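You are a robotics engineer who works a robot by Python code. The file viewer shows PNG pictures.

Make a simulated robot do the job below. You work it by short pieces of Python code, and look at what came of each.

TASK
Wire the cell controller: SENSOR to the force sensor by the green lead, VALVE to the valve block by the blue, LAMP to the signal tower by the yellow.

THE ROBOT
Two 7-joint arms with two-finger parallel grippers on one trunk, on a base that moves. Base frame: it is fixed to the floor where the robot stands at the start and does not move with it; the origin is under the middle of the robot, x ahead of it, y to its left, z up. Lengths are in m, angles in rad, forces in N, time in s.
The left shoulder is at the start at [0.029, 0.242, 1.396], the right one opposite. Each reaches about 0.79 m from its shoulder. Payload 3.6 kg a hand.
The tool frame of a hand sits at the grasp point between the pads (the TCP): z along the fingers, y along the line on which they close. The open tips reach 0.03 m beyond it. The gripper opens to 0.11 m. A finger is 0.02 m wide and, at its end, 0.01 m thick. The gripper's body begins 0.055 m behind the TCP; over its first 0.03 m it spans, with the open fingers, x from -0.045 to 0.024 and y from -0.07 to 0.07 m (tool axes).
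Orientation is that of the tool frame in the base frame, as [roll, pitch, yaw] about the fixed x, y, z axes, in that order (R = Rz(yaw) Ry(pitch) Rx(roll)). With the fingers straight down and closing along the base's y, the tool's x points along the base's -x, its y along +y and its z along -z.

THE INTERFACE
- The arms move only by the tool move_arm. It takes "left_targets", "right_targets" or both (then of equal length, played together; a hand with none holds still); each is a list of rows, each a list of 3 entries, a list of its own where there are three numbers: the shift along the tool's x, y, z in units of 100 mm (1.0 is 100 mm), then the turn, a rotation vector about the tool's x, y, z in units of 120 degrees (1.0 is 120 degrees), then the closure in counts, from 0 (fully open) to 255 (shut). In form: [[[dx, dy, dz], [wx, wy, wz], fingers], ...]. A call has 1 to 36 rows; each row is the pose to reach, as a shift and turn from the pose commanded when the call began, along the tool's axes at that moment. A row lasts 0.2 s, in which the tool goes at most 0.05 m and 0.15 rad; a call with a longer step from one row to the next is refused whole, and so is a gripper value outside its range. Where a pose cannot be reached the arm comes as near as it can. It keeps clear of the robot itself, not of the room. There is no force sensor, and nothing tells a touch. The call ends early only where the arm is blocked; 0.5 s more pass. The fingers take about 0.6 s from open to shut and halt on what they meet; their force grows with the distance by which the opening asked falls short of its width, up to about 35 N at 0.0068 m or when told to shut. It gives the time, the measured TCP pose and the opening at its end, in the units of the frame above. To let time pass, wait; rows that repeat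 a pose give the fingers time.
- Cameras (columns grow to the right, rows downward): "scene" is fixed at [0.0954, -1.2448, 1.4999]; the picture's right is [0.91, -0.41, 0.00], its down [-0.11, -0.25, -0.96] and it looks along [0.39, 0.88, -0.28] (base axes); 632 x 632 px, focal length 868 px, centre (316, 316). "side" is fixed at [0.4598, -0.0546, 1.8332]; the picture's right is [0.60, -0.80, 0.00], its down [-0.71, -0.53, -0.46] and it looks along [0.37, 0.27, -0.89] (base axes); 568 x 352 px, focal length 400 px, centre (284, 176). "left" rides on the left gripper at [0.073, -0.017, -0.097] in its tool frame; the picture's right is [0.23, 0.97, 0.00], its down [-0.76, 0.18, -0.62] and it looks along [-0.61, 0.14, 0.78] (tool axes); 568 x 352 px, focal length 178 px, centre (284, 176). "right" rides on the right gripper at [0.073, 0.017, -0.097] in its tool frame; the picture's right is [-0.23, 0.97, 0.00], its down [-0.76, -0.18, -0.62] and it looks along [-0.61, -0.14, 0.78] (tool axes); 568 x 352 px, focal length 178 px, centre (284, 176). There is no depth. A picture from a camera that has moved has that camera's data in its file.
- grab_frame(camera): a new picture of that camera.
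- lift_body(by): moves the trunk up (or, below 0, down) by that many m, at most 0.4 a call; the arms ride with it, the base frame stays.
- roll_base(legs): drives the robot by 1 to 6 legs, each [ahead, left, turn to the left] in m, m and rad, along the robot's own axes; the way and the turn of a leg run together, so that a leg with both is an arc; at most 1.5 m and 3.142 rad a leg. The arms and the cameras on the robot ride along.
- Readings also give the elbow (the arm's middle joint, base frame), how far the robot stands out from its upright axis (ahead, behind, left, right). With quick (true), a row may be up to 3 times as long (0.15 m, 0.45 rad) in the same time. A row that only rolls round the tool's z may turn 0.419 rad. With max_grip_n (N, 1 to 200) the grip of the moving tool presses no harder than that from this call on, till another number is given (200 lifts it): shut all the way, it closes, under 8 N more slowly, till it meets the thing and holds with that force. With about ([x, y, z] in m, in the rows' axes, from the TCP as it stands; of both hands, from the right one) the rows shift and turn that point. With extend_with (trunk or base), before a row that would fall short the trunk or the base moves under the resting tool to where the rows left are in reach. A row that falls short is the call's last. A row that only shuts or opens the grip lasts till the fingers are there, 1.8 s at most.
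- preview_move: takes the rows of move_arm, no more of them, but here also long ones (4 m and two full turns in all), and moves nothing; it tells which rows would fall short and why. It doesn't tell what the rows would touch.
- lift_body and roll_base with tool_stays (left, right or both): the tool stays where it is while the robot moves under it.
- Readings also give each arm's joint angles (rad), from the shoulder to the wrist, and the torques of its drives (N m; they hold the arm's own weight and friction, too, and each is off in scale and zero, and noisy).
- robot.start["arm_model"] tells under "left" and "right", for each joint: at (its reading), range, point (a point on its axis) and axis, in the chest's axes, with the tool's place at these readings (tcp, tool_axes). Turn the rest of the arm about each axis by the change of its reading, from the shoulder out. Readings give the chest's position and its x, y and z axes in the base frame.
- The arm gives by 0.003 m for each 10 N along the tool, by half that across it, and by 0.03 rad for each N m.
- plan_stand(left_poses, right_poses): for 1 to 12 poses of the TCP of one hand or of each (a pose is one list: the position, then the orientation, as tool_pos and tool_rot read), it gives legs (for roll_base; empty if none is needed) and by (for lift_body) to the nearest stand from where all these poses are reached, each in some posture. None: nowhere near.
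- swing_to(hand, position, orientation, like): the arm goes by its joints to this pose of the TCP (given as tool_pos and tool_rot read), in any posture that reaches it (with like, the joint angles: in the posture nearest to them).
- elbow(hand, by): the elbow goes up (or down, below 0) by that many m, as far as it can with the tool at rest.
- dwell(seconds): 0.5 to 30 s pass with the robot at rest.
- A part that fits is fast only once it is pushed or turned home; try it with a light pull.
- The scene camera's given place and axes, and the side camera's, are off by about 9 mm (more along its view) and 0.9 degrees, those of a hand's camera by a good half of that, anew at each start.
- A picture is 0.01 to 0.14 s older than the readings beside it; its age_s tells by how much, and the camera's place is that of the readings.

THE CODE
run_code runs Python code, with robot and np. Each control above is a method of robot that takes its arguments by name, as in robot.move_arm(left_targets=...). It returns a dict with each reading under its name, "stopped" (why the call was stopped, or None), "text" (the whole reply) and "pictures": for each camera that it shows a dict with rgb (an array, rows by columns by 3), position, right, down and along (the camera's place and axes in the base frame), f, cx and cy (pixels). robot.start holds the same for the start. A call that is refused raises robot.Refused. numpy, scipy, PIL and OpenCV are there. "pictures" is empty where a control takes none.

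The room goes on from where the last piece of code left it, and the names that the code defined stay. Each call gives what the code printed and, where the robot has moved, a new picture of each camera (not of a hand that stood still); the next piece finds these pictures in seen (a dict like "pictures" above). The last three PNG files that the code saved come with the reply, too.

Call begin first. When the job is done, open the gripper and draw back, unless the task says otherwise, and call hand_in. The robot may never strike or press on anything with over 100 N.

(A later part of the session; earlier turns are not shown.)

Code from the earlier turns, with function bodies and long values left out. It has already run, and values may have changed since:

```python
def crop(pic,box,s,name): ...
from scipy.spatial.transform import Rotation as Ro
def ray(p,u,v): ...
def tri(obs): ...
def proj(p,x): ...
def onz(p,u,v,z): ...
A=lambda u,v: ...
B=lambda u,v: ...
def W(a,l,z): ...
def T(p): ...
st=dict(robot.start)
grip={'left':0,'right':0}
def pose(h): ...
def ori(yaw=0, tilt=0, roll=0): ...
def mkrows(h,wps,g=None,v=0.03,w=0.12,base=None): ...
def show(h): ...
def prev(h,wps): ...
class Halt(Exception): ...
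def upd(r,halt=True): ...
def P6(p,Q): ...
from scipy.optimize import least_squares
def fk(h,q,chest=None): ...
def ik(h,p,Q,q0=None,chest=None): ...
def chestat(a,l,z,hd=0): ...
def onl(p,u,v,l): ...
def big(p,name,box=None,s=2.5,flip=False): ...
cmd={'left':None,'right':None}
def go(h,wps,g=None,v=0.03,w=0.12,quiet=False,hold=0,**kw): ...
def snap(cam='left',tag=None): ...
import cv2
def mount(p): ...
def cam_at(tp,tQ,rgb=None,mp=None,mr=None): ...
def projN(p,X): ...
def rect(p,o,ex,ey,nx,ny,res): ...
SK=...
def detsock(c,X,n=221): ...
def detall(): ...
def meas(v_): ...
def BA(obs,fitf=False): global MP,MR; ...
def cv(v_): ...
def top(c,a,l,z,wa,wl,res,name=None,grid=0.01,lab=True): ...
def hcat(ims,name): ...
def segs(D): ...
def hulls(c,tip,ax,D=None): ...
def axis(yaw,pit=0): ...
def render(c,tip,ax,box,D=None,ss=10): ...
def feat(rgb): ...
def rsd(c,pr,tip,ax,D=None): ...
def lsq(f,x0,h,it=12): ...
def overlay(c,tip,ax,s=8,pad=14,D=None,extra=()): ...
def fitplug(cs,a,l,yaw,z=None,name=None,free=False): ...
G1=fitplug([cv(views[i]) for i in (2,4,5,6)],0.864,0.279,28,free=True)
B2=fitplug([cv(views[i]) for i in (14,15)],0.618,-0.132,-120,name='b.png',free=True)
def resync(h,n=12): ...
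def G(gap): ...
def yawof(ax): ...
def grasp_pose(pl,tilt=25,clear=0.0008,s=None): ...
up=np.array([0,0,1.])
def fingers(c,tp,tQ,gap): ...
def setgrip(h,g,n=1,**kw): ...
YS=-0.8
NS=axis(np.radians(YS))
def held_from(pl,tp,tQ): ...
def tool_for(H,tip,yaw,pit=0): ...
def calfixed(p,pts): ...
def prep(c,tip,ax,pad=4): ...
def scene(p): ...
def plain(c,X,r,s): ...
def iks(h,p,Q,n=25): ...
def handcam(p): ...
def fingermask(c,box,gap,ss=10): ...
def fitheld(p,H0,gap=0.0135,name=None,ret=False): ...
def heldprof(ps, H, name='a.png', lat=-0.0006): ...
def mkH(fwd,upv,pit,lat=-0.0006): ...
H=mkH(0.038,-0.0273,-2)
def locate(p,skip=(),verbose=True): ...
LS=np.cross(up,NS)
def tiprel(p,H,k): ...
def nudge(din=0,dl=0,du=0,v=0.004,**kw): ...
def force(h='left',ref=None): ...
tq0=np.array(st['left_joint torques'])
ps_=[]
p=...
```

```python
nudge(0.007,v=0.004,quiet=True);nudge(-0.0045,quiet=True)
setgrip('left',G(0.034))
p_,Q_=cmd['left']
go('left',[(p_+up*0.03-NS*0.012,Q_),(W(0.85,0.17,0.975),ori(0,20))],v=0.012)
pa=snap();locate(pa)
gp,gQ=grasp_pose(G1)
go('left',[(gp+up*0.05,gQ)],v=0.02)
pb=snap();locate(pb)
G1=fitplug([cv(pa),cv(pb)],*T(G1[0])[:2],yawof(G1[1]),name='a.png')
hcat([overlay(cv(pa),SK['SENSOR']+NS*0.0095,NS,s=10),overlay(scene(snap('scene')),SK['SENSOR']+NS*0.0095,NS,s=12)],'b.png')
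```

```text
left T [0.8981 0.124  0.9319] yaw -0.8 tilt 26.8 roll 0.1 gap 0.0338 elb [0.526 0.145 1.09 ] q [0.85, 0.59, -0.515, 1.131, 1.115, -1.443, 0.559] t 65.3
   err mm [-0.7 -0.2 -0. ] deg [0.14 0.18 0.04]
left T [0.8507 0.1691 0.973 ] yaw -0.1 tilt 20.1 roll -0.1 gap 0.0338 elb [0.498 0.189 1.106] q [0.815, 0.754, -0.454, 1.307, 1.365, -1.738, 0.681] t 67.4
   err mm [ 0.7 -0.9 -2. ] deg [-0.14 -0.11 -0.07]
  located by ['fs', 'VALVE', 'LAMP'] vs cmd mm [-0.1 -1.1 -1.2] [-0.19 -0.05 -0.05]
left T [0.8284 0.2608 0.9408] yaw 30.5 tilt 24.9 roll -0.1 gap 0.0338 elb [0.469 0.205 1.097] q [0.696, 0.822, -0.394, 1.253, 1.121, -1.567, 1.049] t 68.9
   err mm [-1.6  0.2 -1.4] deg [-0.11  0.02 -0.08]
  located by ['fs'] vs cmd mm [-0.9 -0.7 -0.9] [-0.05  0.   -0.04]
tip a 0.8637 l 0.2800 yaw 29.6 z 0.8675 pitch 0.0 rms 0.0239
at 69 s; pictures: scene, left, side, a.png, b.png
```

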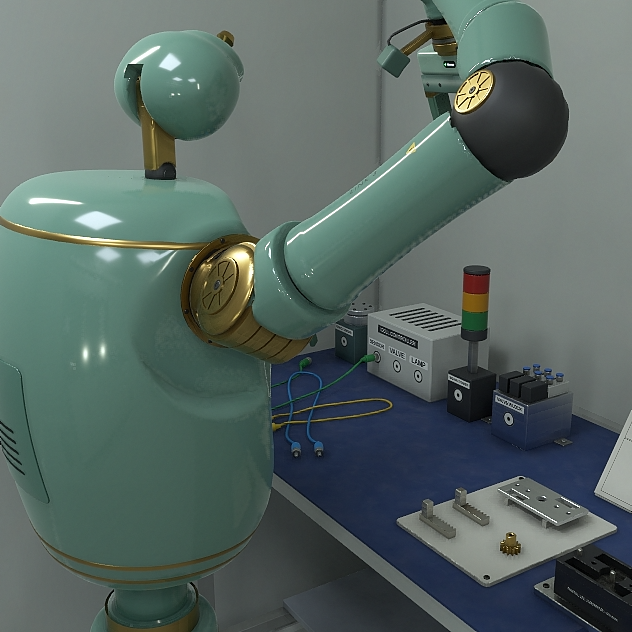

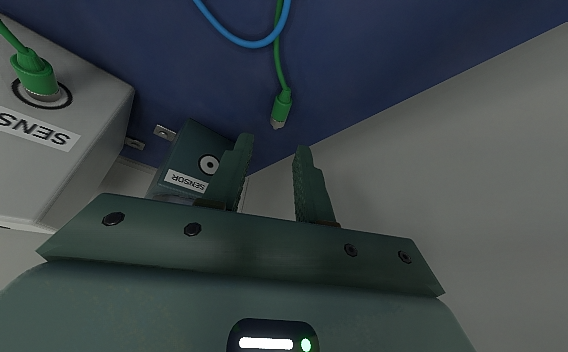

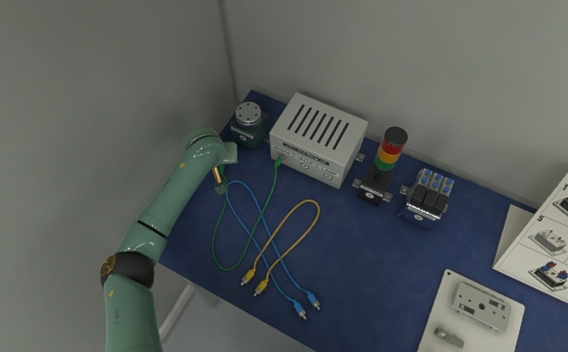

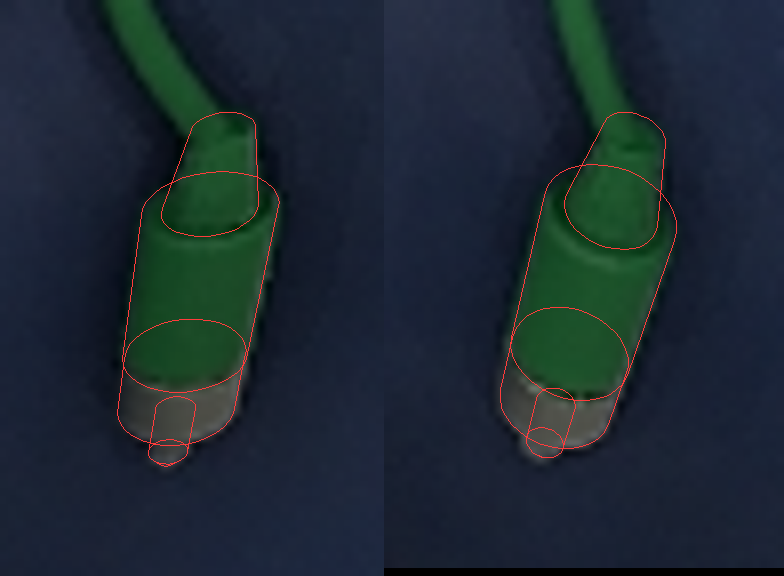

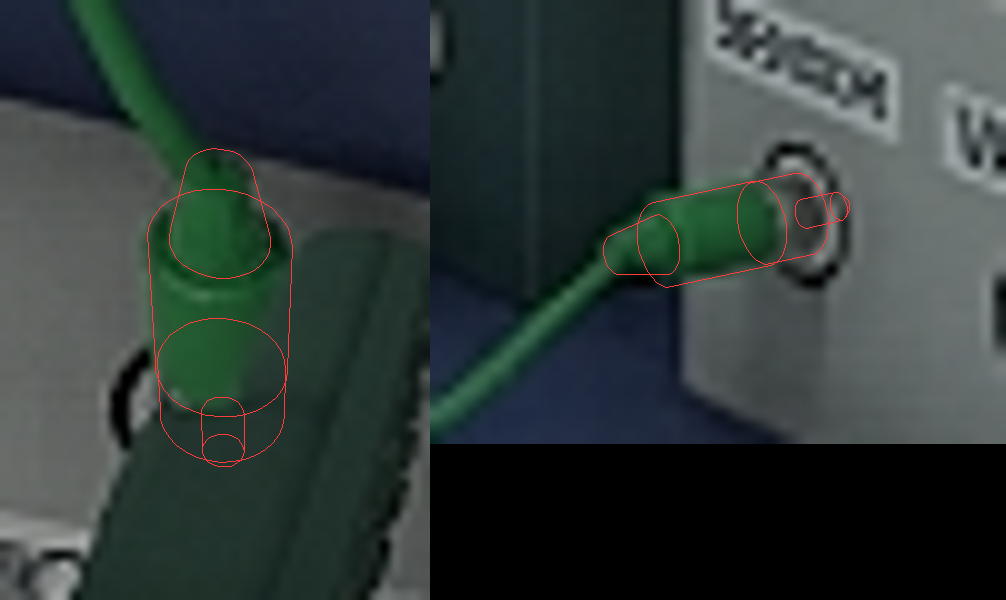

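```python
def pick(pl,pv,tilt=25,clear=0.0006):
    off=(pv['ba'] if 'ba' in pv else meas(pv))[0]-pv['cmd'][0]
    gp,gQ=grasp_pose(pl,tilt,clear);gp=gp-off+gQ@np.array([0,0.0006,0])
    go('left',[(gp+up*0.02,gQ),(gp,gQ)],v=0.01,quiet=True)
    setgrip('left',255,max_grip_n=35)
    p=snap();return gp,gQ,p
gp,gQ,p1=pick(G1,pb)
H=mkH(0.0388,-0.0245,0)
go('left',[(gp+up*0.02,gQ),tool_for(H,SK['fs']-NS*0.035,YS+8),tool_for(H,SK['fs']-NS*0.015,YS)],v=0.012,w=0.08)
p=snap();e=tiprel(p,H,'fs');heldprof([p1,p],H,'a.png')
```

```text
left T [0.8313 0.2618 0.8916] yaw 29.6 tilt 24.9 roll -0.1 gap 0.0138 elb [0.477 0.191 1.089] q [0.681, 0.764, -0.421, 1.115, 1.031, -1.393, 0.934] t 70.9
   err mm [ 0.9 -0.2 -1.4] deg [-0.11  0.03 -0.04]
left T [0.8742 0.2466 0.9319] yaw -1.1 tilt 24.9 roll -0.3 gap 0.0138 elb [0.511 0.185 1.114] q [0.876, 0.723, -0.421, 0.899, 1.276, -1.391, 0.208] t 73.1
   err mm [-0.9 -0.6  2. ] deg [-0.29  0.14 -0.28]
  located by ['VALVE'] vs cmd mm [-0.9  0.1  1. ] [-0.13  0.06 -0.09]
  tip rel fs mm (in,left,up) [-15.9  -0.1   1. ] yaw -0.1 pitch -0.1
at 73 s; pictures: scene, left, side, a.png
```

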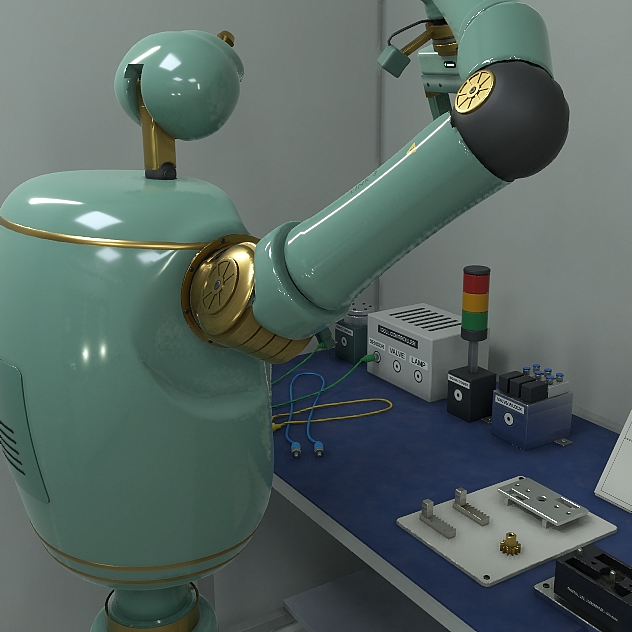

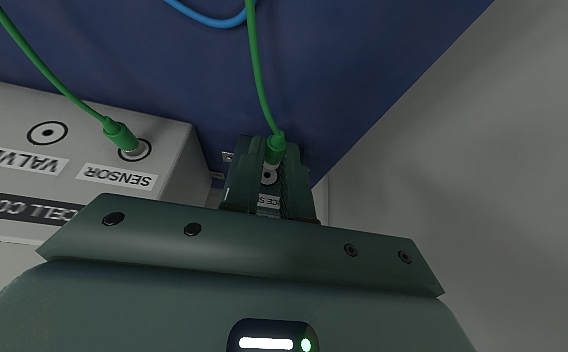

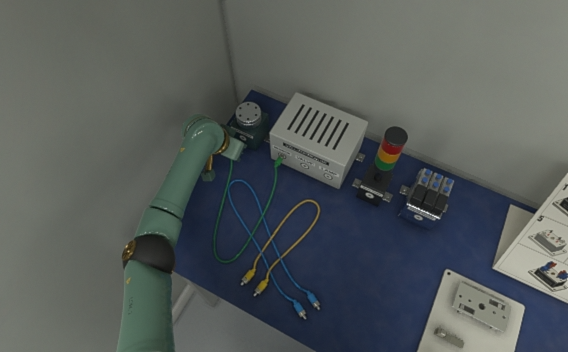

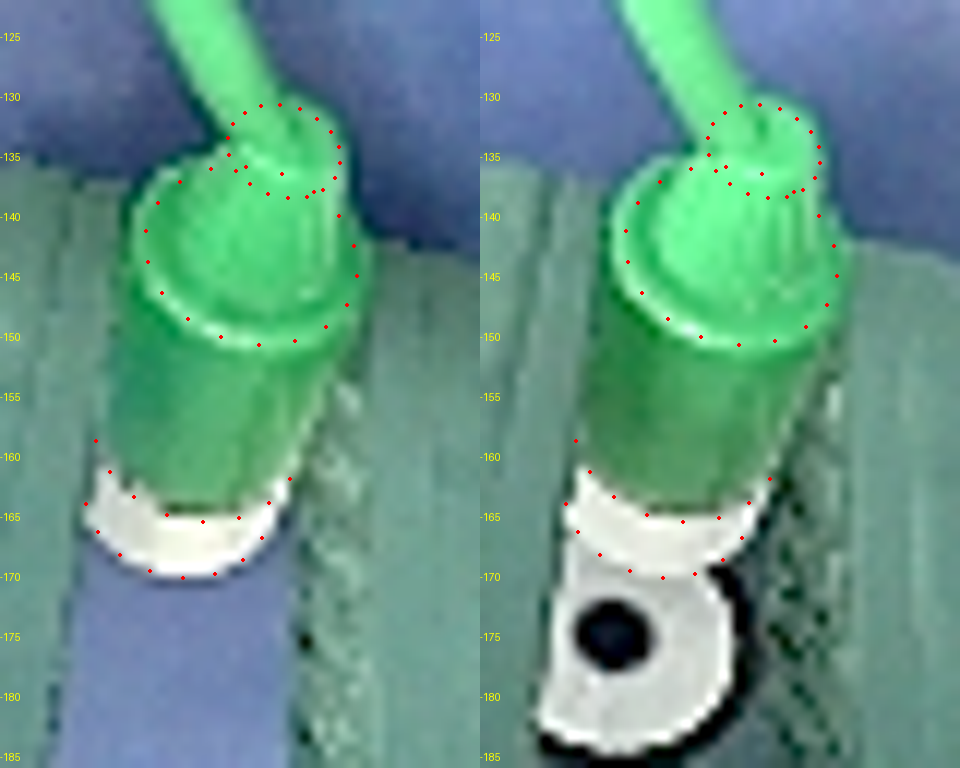

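```python
def holeuv(p,c,k):
    u=projN(c,SK[k]);x0,y0=int(u[0])-7,int(u[1])-7;g=p['rgb'][y0:y0+15,x0:x0+15].astype(float).mean(2)
    xx,yy=np.meshgrid(np.arange(15)+x0+.5,np.arange(15)+y0+.5)
    m=np.hypot(xx-u[0],yy-u[1])<4.2
    j=np.argmin(np.where(m,cv2.GaussianBlur(g,(0,0),1.5),999));u=np.array([xx.flat[j],yy.flat[j]])
    for it in range(4):
        m=np.hypot(xx-u[0],yy-u[1])<4.3;hi=np.percentile(g[m],75);lo=g[m].min()
        w=np.clip((0.8*hi+0.2*lo-g)/(0.6*(hi-lo)),0,1)*m;u=np.array([(w*xx).sum(),(w*yy).sum()])/w.sum()
    return u,w.sum()
def locate(p,skip=(),verbose=True,hole=None):
    tp,tQ=meas(p)[:2];cp,cQ=p['cmd']
    if np.linalg.norm(cp-tp)<0.004: tQ=Ro.from_matrix([tQ,cQ]).mean().as_matrix()
    for it in range(2):
        c=cam_at(*(p['ba'] if it else (tp,tQ)),p['rgb']);ob=[]
        for k,X in SK.items():
            if k==hole:
                uv,ar=holeuv(p,c,k);ob.append((k,uv))
                if it and verbose: print('  hole',uv,'area',round(ar,1))
                continue
            if k in skip or (X-c['position'])@c['along']<0.05: continue
            Xd,s,_,_=detsock(c,X,161);uv=projN(c,Xd)
            if s>0.85 and 10<uv[0]<558 and 10<uv[1]<340: ob.append((k,uv))
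        if not ob: p['ba']=(tp,tQ);break
        def f(x):
            c=cam_at(tp+x[:3],Ro.from_rotvec(x[3:]).as_matrix()@tQ)
            return np.r_[x[:3]/0.001,x[3:]/0.002,np.concatenate([(projN(c,SK[k])-uv)/0.08 for k,uv in ob])]
        s=least_squares(f,np.zeros(6),x_scale=0.001);p['ba']=(tp+s.x[:3],Ro.from_rotvec(s.x[3:]).as_matrix()@tQ)
    if verbose: print('  located by',[k for k,_ in ob],'vs cmd mm',(T(p['ba'][0]-cp)*1000).round(1),np.degrees(T(Ro.from_matrix(p['ba'][1]@cQ.T).as_rotvec())).round(2))
    return p['ba']
def tiprel(p,H,k,hole=False):
    tp,tQ=locate(p,hole=k if hole else None);d=tp+tQ@H[0]-SK[k];ax=tQ@H[1]
    e=np.array([d@NS,d@LS,d[2]]);print('  tip rel',k,'mm (in,left,up)',(e*1000).round(1),'yaw %.1f pitch %.1f'%(yawof(ax)-YS,np.degrees(np.arcsin(ax[2]))));return e
H=mkH(0.0385,-0.0252,0,-0.0005)
e=tiprel(p,H,'fs',True)
nudge(-0.011-e[0],-e[1],-e[2]);pa=snap();e=tiprel(pa,H,'fs',True)
nudge(-0.003-e[0],-e[1],-e[2]);pb=snap();e=tiprel(pb,H,'fs');tq0=np.array(st['left_joint torques'])
nudge(0.006,v=0.002);pc=snap();e=tiprel(pc,H,'fs');print(force(ref=tq0))
heldprof([pa,pb,pc],H,'a.png')
```

```text
hole [267.1453 174.9768] area 31.5
  located by ['fs', 'VALVE'] vs cmd mm [-1.3  0.2  0.5] [-0.3   0.08 -0.01]
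  tip rel fs mm (in,left,up) [-16.6   0.1  -0.2] yaw -0.0 pitch -0.1
left T [0.8791 0.2472 0.9296] yaw -0.8 tilt 24.8 roll -0.2 gap 0.0138 elb [0.521 0.177 1.117] q [0.904, 0.707, -0.426, 0.855, 1.264, -1.379, 0.187] t 73.8
   err mm [-1.5  0.2 -0.5] deg [-0.18  0.25  0.  ]
  hole [267.5567 172.9799] area 34.1
  located by ['fs', 'VALVE'] vs cmd mm [-2.   0.5  0.1] [-0.21  0.11  0.02]
  tip rel fs mm (in,left,up) [-11.7   0.3  -0.4] yaw 0.0 pitch -0.1
left T [0.889  0.2463 0.93  ] yaw -0.8 tilt 24.9 roll -0.2 gap 0.0138 elb [0.531 0.169 1.124] q [0.953, 0.674, -0.435, 0.775, 1.246, -1.361, 0.148] t 74.8
   err mm [-0.4 -0.3 -0.5] deg [-0.24  0.14 -0.02]
  located by ['VALVE'] vs cmd mm [-0.5 -0.4  0.4] [-0.15  0.06  0.01]
  tip rel fs mm (in,left,up) [-1.5 -0.9  0.3] yaw 0.0 pitch -0.1
left T [0.8936 0.2472 0.9294] yaw -0.6 tilt 24.6 roll -0.1 gap 0.0138 elb [0.535 0.164 1.128] q [0.99, 0.651, -0.443, 0.71, 1.23, -1.344, 0.117] t 75.9
   err mm [-1.7  0.7 -1.1] deg [-0.13  0.36  0.2 ]
  located by ['VALVE'] vs cmd mm [-2.   0.7 -1.2] [-0.06  0.18  0.12]
  tip rel fs mm (in,left,up) [ 3.   0.4 -1.4] yaw 0.1 pitch -0.2
[ 2.6 -2.9  1.2]
at 76 s; pictures: scene, left, side, a.png
```

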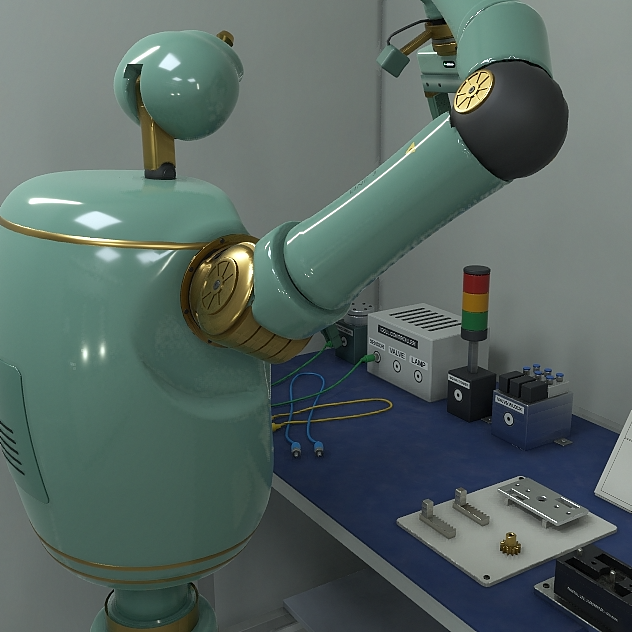

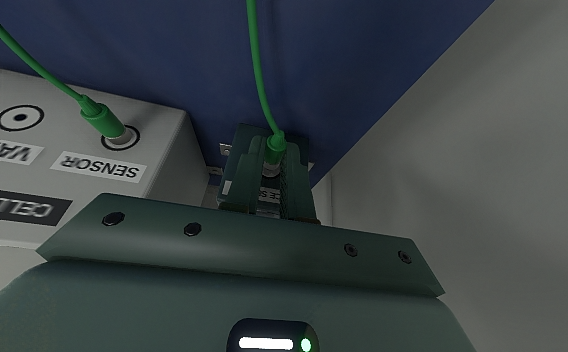

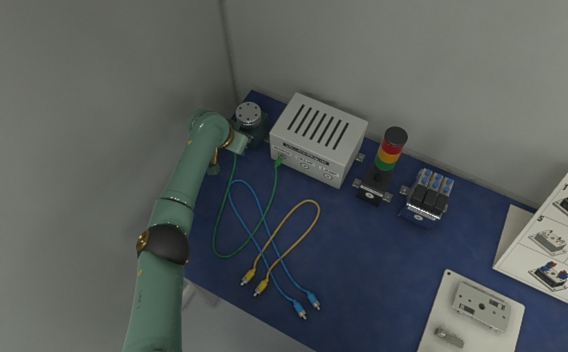

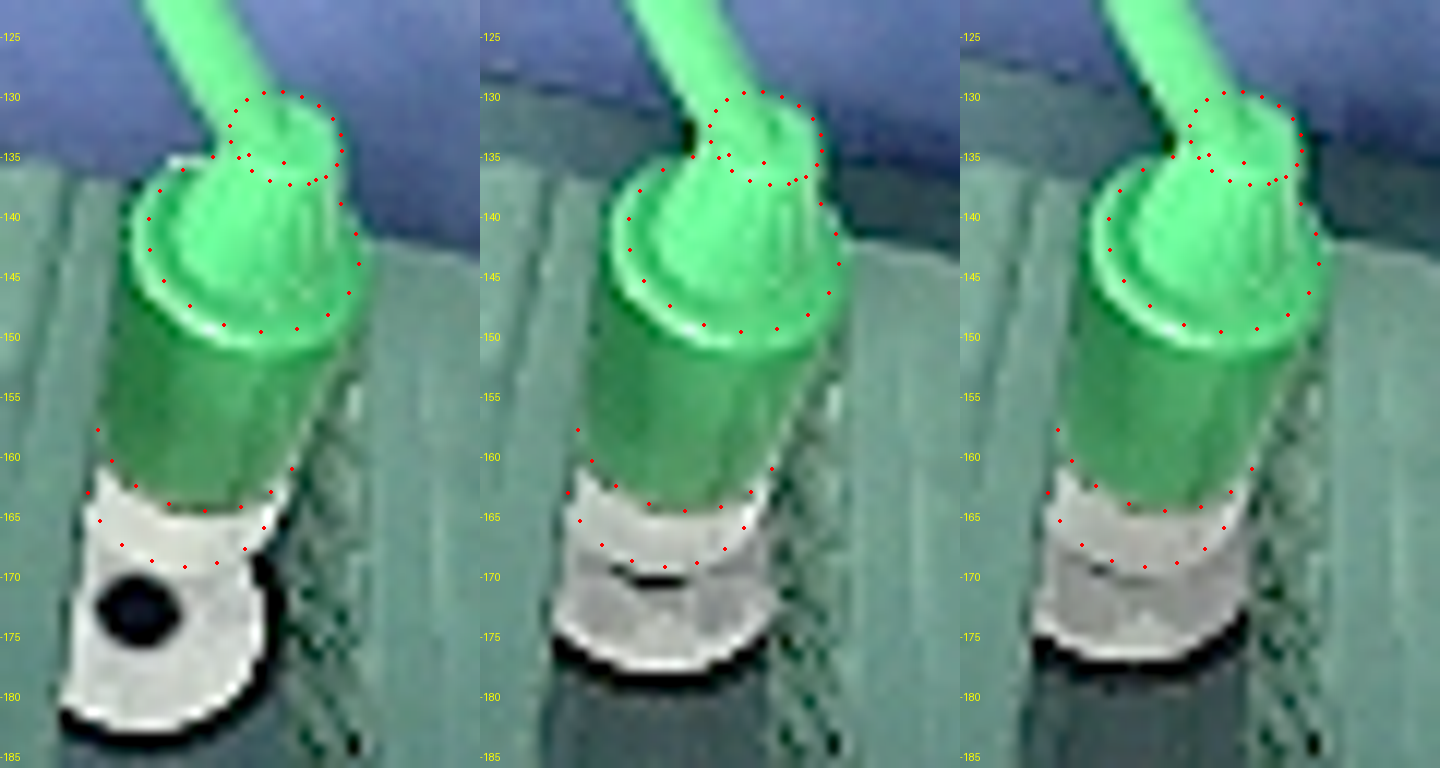

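```python
def ringv(p):
    g=p['rgb'][168:184,268:273].astype(float).mean((1,2));d=np.diff(g);j=np.argmin(d[1:-1])+1
    return round(168+j+1+0.5*(d[j-1]-d[j+1])/(d[j-1]-2*d[j]+d[j+1]),2)
def steps(k,ds):
    out=[]
    for d in ds:
        nudge(d,v=0.003,quiet=True);p=snap();locate(p,verbose=False);tp,tQ=p['ba'];dd=tp+tQ@H[0]-SK[k];cp,cQ=cmd['left'];dc=cp+cQ@H[0]-SK[k]
        print('cmd depth %.1f  meas (%.1f %.1f %.1f)'%(dc@NS*1e3,dd@NS*1e3,dd@LS*1e3,dd[2]*1e3),'ring v',ringv(p),'F',force(ref=tq0),'gap',st['left_finger_gap']);out.append(p)
    return out
print(ringv(pc))
o=steps('fs',[0.003,0.003,0.003,0.0025,0.002]);heldprof(o[-3:],H,'a.png')
```

```text
177.04
cmd depth 8.1  meas (5.2 0.0 -1.1) ring v 176.04 F [ 3.6 -2.9  2.5] gap 0.0138
cmd depth 11.1  meas (7.1 0.6 -1.8) ring v 175.08 F [ 6.6 -1.6  3. ] gap 0.0138
cmd depth 14.1  meas (9.9 0.5 -2.5) ring v 173.91 F [ 7.5 -0.8 -0.1] gap 0.0138
cmd depth 16.6  meas (11.0 0.7 -1.8) ring v 173.04 F [ 9.6 -2.   0.4] gap 0.0138
cmd depth 18.6  meas (11.0 1.1 -2.2) ring v 173.04 F [14.3 -0.6  1.8] gap 0.0138
at 79 s; pictures: scene, right, left, side, a.png
```

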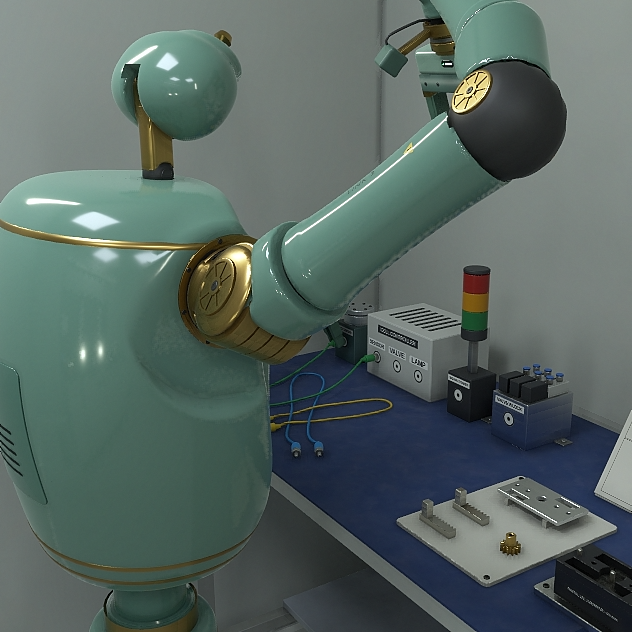

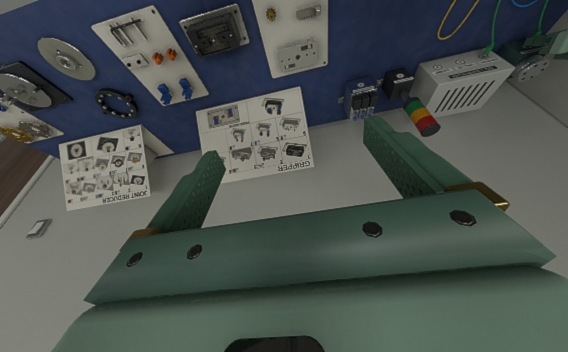

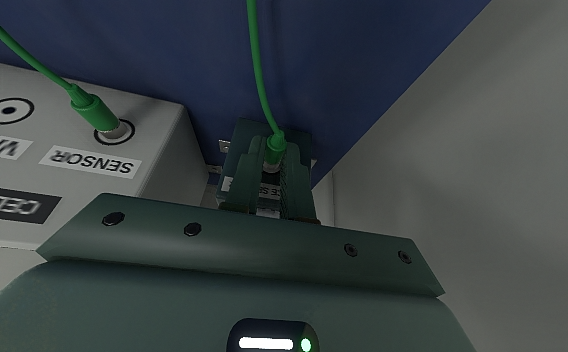

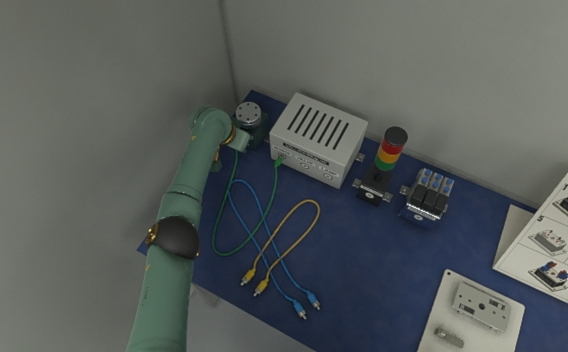

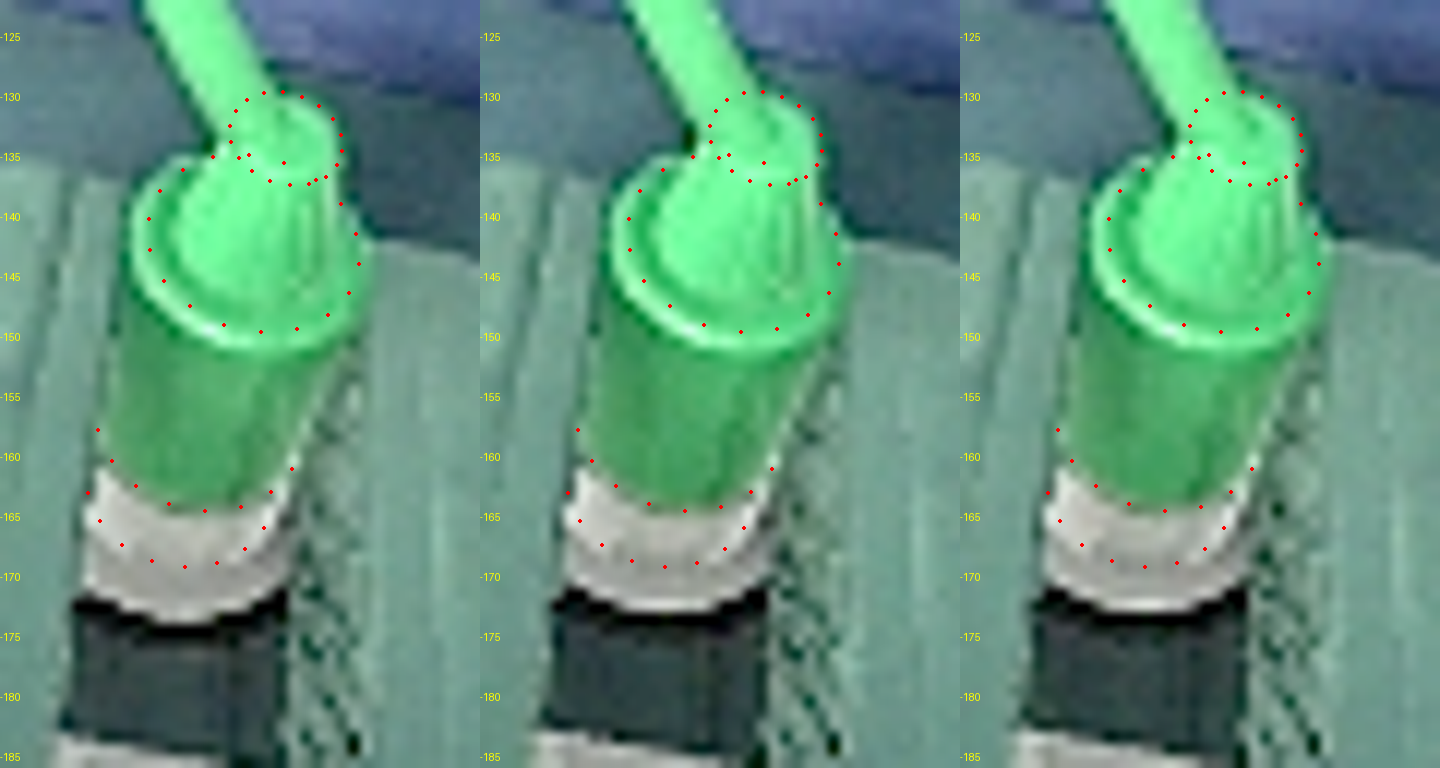

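```python
nudge(0,0,0.0006,quiet=True)
o=steps('fs',[0.0025,-0.009,-0.0015,-0.001]);heldprof([o[0],o[-1]],H,'a.png')
```

```text
cmd depth 21.1  meas (11.4 0.5 -2.7) ring v 173.04 F [20.9  1.   4.9] gap 0.0138
cmd depth 12.1  meas (11.2 0.3 -2.5) ring v 173.05 F [ 3.6 -4.2  2.3] gap 0.0138
cmd depth 10.6  meas (11.1 0.6 -1.6) ring v 173.06 F [ 1.3 -4.   0.6] gap 0.0138
cmd depth 9.6  meas (10.4 1.0 -2.1) ring v 173.09 F [-1.3 -4.9  1. ] gap 0.0138
at 82 s; pictures: scene, right, side, a.png
```

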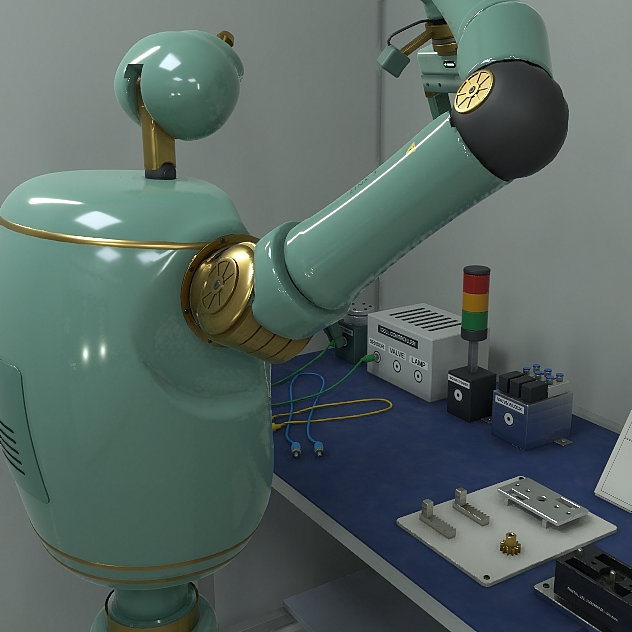

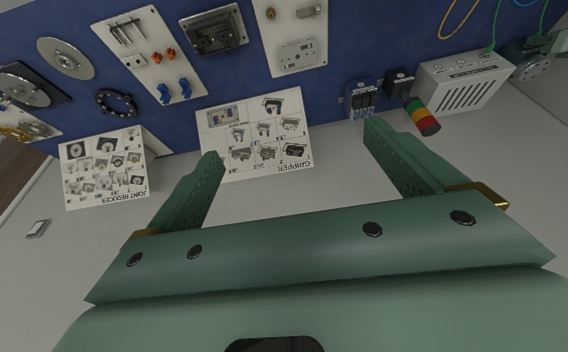

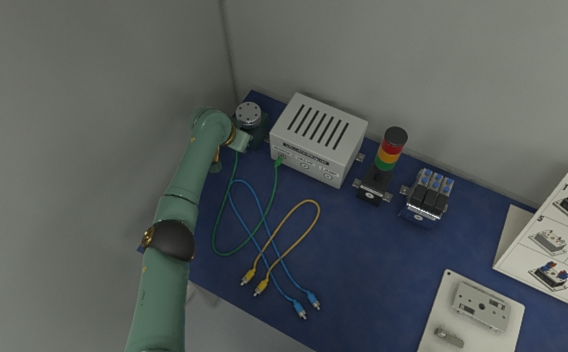

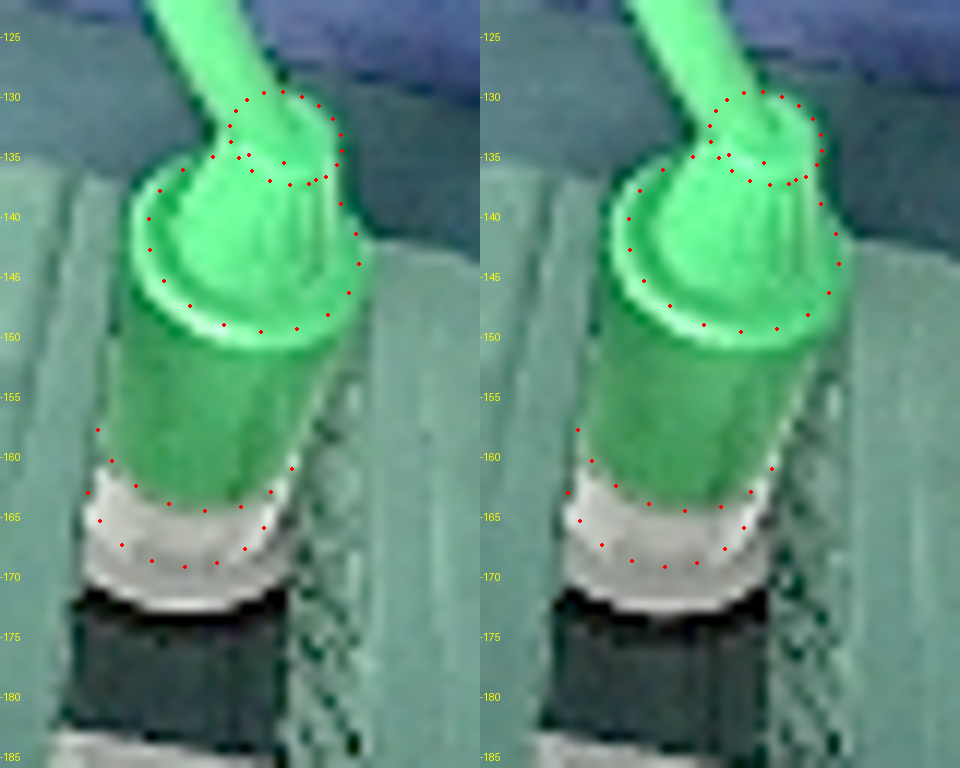

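```python
o=steps('fs',[-0.0013,0.0075,-0.0045])
def release(gap=0.034):
    setgrip('left',G(gap),quiet=True);p_,Q_=cmd['left']
    go('left',[(p_+up*0.04+Q_[:,0]*np.array([1,1,0])*0.015,Q_)],v=0.012,quiet=True)
release()
go('left',[(W(0.84,0.19,0.99),ori(0,20))],g=0);pa=snap();locate(pa)
go('left',[(W(0.78,0.03,1.08),ori(0,-5))]);pb=snap();locate(pb)
hcat([overlay(cv(pa),SK[k]+NS*0.0095,NS,s=10) for k in('fs','SENSOR')],'a.png')
top(cv(pb),0.73,0,0.864,0.44,0.7,0.0005,'b.png',grid=0.05)
```

```text
cmd depth 8.3  meas (10.4 0.9 -2.1) ring v 173.1 F [-3.2 -4.3  2.7] gap 0.0138
cmd depth 15.8  meas (11.6 0.5 -2.1) ring v 173.05 F [ 7.4 -3.7  3.2] gap 0.0138
cmd depth 11.3  meas (11.2 0.3 -2.1) ring v 173.05 F [ 1.7 -4.7  2.5] gap 0.0138
left T [0.8403 0.1886 0.9885] yaw 0.2 tilt 20.2 roll -0.0 gap 0.11 elb [0.49  0.203 1.112] q [0.801, 0.805, -0.422, 1.34, 1.414, -1.772, 0.677] t 86.7
   err mm [ 0.3 -1.4 -1.5] deg [-0.03 -0.23  0.19]
  located by ['VALVE', 'LAMP'] vs cmd mm [-1.  -1.  -0.9] [ 0.   -0.09 -0.01]
left T [0.7787 0.0288 1.0791] yaw 0.0 tilt -4.8 roll 0.1 gap 0.11 elb [0.559 0.176 1.193] q [1.295, 0.74, -0.998, 1.506, 2.314, -2.505, 1.663] t 88.5
   err mm [-1.3 -1.2 -0.9] deg [ 0.09 -0.24  0.03]
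  located by ['VALVE', 'LAMP', 'vb'] vs cmd mm [ 0.1 -1.  -1.3] [ 0.16 -0.14 -0.07]
at 88 s; pictures: scene, left, side, a.png, b.png
```

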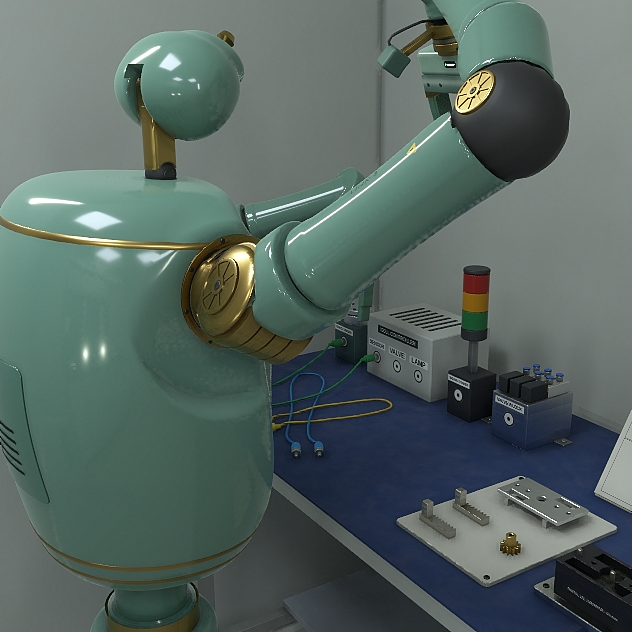

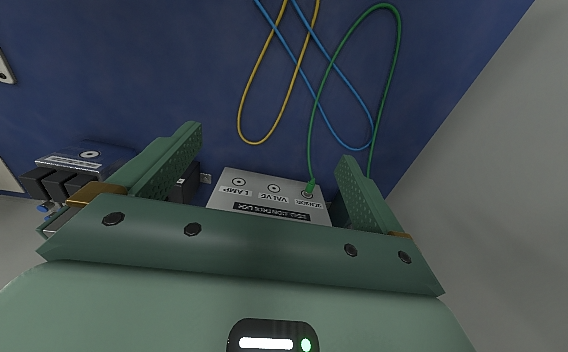

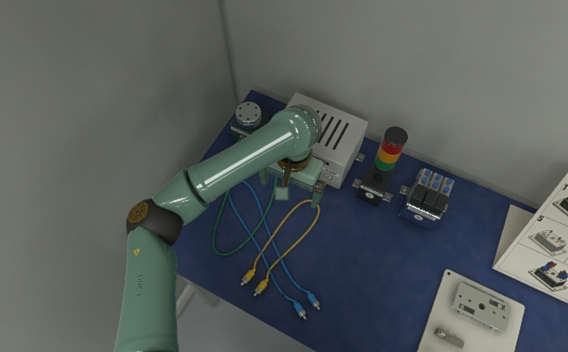

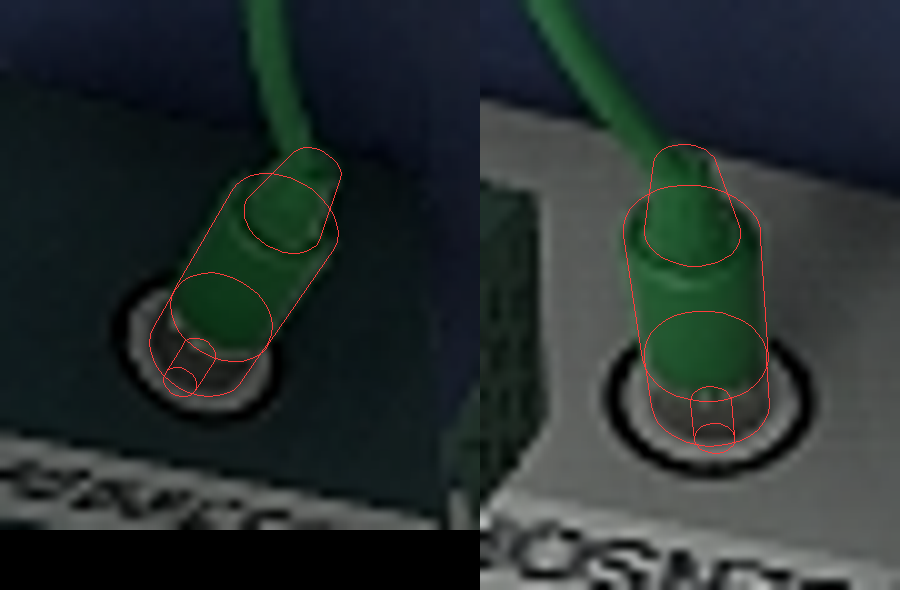

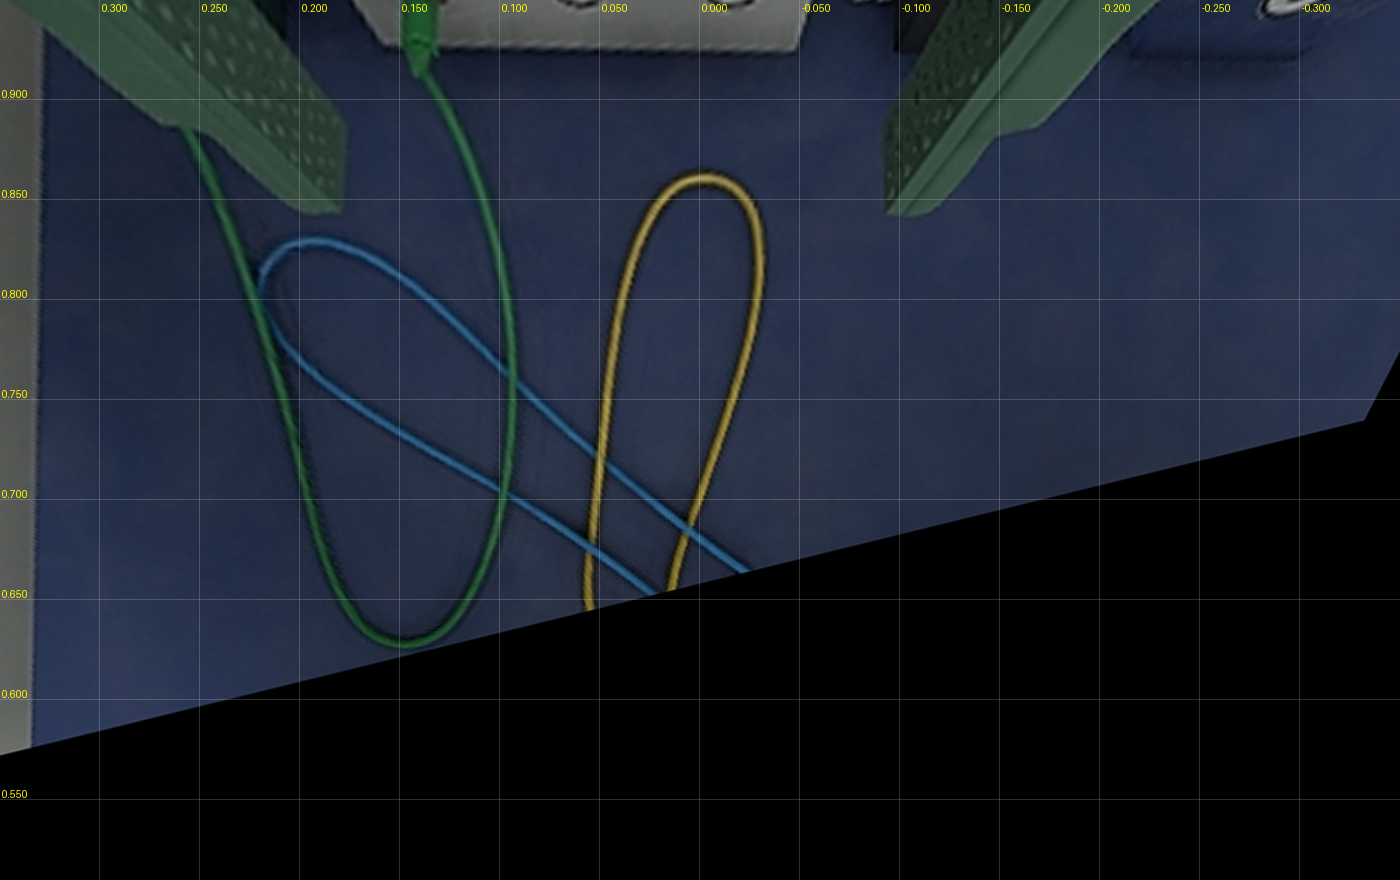

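```python
def ikpath(wps,h='left',q=None):
    for p_,Q_ in wps:
        q,e1,e2=ik(h,p_,Q_,q);print(q.round(2),round(e1,4),round(e2,3),'elb',T(fk(h,q)[2][3]).round(2))
gp,gQ=grasp_pose(B2);print(T(gp))
path=[(W(0.70,-0.04,1.0),ori(-60,10)),(gp+up*0.05,gQ),(gp,gQ)]
prev('left',path);ikpath(path)
```

```text
[ 0.6382 -0.0989  0.8922]
every row is in reach
[ 0.7   0.67 -0.58  2.    1.92 -2.39  0.7 ] 0.0 0.0 elb [0.49 0.17 1.07]
[ 0.45  0.42 -0.41  1.92  2.15 -2.62 -0.24] 0.0 0.0 elb [0.45 0.1  1.  ]
[ 0.33  0.28 -0.29  1.83  1.94 -2.64 -0.44] 0.0 0.0 elb [0.42 0.07 0.98]
at 88 s; pictures: scene, side
```

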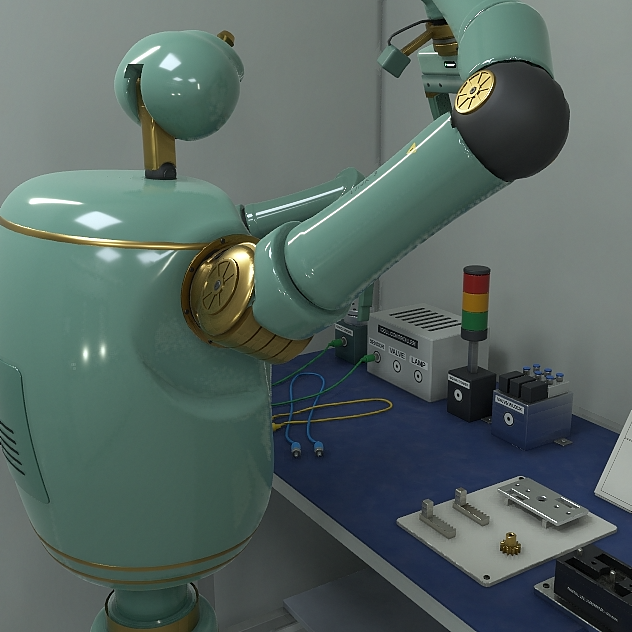

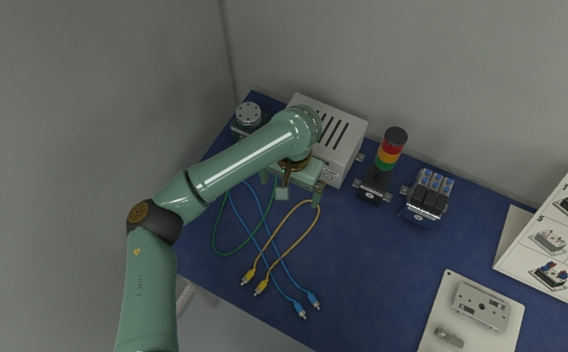

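```python
gp,gQ=grasp_pose(B2,0)
go('left',[(W(0.70,-0.04,1.0),ori(-60,0)),(gp+up*0.05,gQ)],g=G(0.034))
pv=snap()
B2=fitplug([cv(pv)],*T(B2[0])[:2],yawof(B2[1]),name='a.png')
```

```text
left T [ 0.6345 -0.1089  0.9416] yaw -121.6 tilt 0.1 roll -0.2 gap 0.034 elb [0.497 0.137 1.056] q [0.723, 0.574, -0.937, 2.072, 1.845, -2.449, -0.033] t 92.5
   err mm [ 1.5 -1.5  0.8] deg [ 0.06  0.21 -0.37]
tip a 0.6177 l -0.1310 yaw -120.3 z 0.8675 pitch 0.0 rms 0.0230
at 93 s; pictures: scene, left, side, a.png
```

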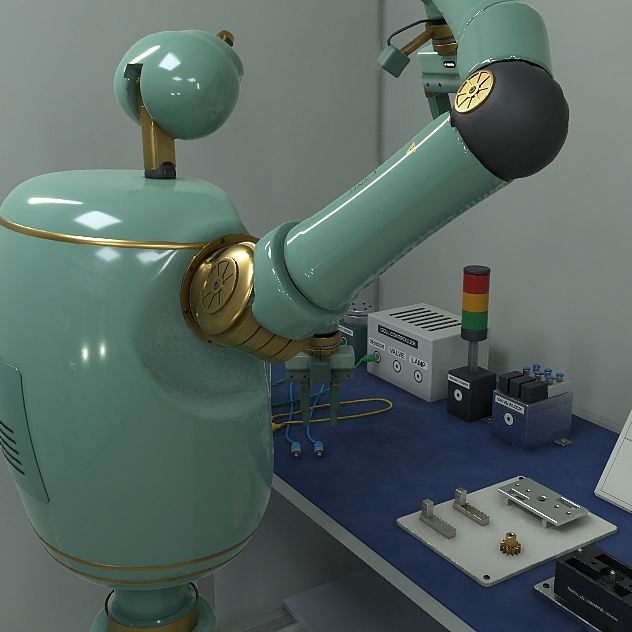

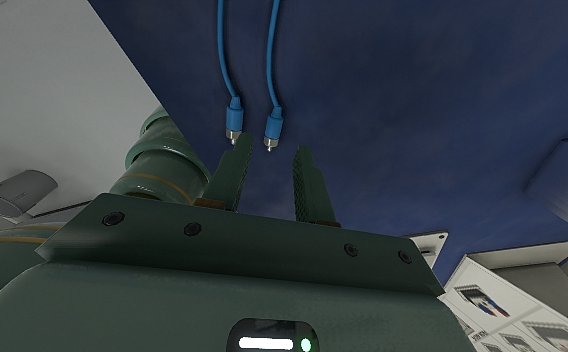

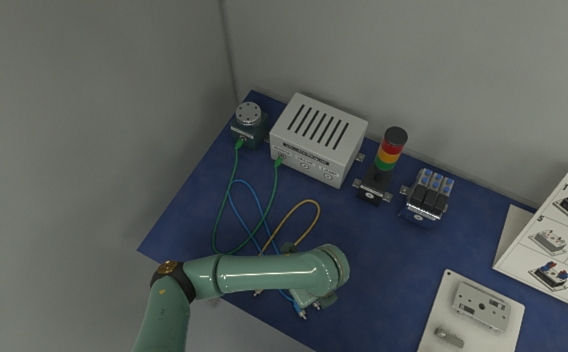

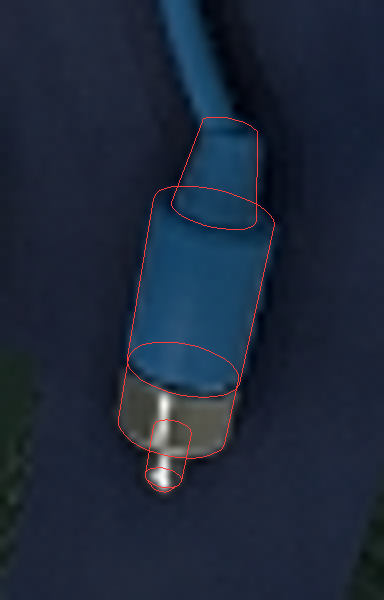

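```python
gp,gQ,p1=pick(B2,pv,tilt=0)
go('left',[(gp+up*0.04+W(0.005,0.008,0),gQ),(W(0.72,-0.10,0.95),ori(-90,0)),(W(0.79,-0.06,0.95),ori(-45,0)),(W(0.815,0.004,0.925),ori(0,0))],v=0.02,w=0.1)
p=snap();locate(p);top(cv(p),0.76,0.02,0.863,0.3,0.4,0.0004,'a.png',grid=0.05)
```

```text
STOPPED: stopped in row 1 (left hand): the arm was blocked; the commanded pose is now the measured one
time_s: 95.0
left_tool_pos: [0.6389, -0.0001, 0.8904]
left_tool_rot: [-3.139, -0.001, 1.204]
left_finger_gap: 0.0257
left_joint angles: [0.545, 0.522, -0.859, 1.998, 1.59, -2.354, -0.218]
left_joint torques: [11.33, 0.91, 5.65, 3.26, -0.16, 0.1, -0.09]
left_elbow: [0.4383, 0.1971, 1.0205]
right_tool_pos: [0.6749, -0.3948, 1.4194]
right_tool_rot: [3.139, 0.346, -2.982]
right_finger_gap: 0.1101
right_joint angles: [2.709, 0.897, -1.67, 1.88, -1.878, 2.36, -2.985]
right_joint torques: [7.73, -4.42, 3.8, -4.48, -0.34, -0.09, -0.01]
right_elbow: [0.5299, -0.6424, 1.4519]
left joints allow a turn about the tool's z of: [2.793, -3.142]
trunk travel left (down, up): [-0.381, 0.382]
robot x, y, heading: [0.3031, -0.2036, 0.148]
stands out: [0.424, 0.3, 0.452, 0.535]
chest position: [0.3328, -0.1998, 1.2674]
chest axes: [[0.9851, 0.1495, -0.0852], [-0.15, 0.9887, 0.0001], [0.0843, 0.0126, 0.9964]]
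stopped in row 1 (left hand): the arm was blocked; the commanded pose is now the measured one
Traceback (most recent call last):
  File "code33", line 6, in pick
    setgrip('left',255,max_grip_n=35)
    ~~~~~~~^^^^^^^^^^^^^^^^^^^^^^^^^^
  File "code17", line 6, in setgrip
    return go(h,[base],g=g,hold=n-1,**kw)
  File "code10", line 14, in go
    upd(r)
    ~~~^^^
  File "code5", line 8, in upd
    if halt: print(r['text']); raise Halt()
                               ^^^^^^^^^^^^
Halt
at 95 s; pictures: scene, left, side
```

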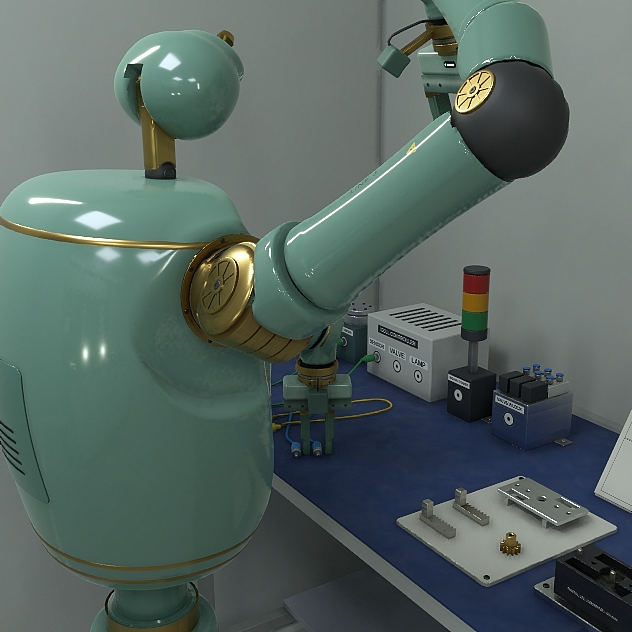

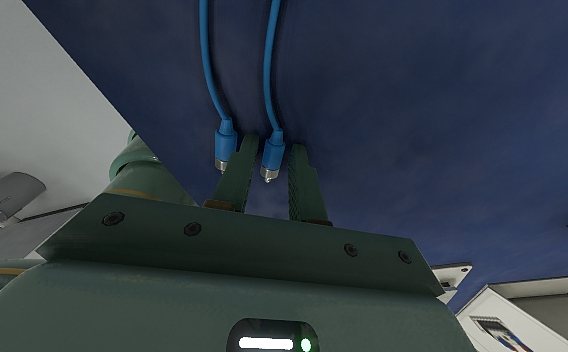

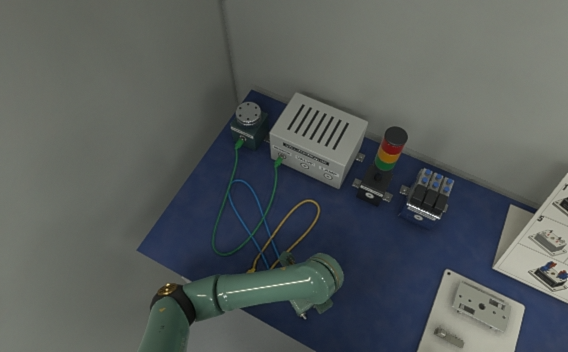

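```python
p=snap();print(T(meas(p)[0]));fitplug([cv(p)],*T(B2[0])[:2],yawof(B2[1]),name='a.png')
p_,Q_=meas(p)[:2]
grip['left']=G(0.026)
go('left',[(pose('left')[0]+up*0.0018,pose('left')[1])])
setgrip('left',255,max_grip_n=35);p1=snap();print(st['left_joint torques'])
big(p1,'b.png',(230,110,320,200),8)
```

```text
[ 0.6301 -0.1055  0.8901]
tip a 0.6150 l -0.1294 yaw -119.3 z 0.8675 pitch 0.0 rms 0.0365
left T [ 0.63   -0.1065  0.8926] yaw -120.5 tilt -0.1 roll -0.1 gap 0.0257 elb [0.466 0.123 1.023] q [0.548, 0.524, -0.86, 2.002, 1.595, -2.358, -0.213] t 95.5
   err mm [-0.1 -0.8  0.4] deg [0. 0. 0.]
left T [ 0.6292 -0.1043  0.8921] yaw -120.5 tilt -0.1 roll -0.1 gap 0.0136 elb [0.461 0.124 1.02 ] q [0.548, 0.525, -0.86, 2.004, 1.599, -2.358, -0.211] t 96.4
   err mm [-0.9  1.4 -0.1] deg [0. 0. 0.]
[12.16, 0.77, 5.29, 2.85, 0.14, 0.03, -0.02]
at 96 s; pictures: scene, left, side, a.png, b.png
```

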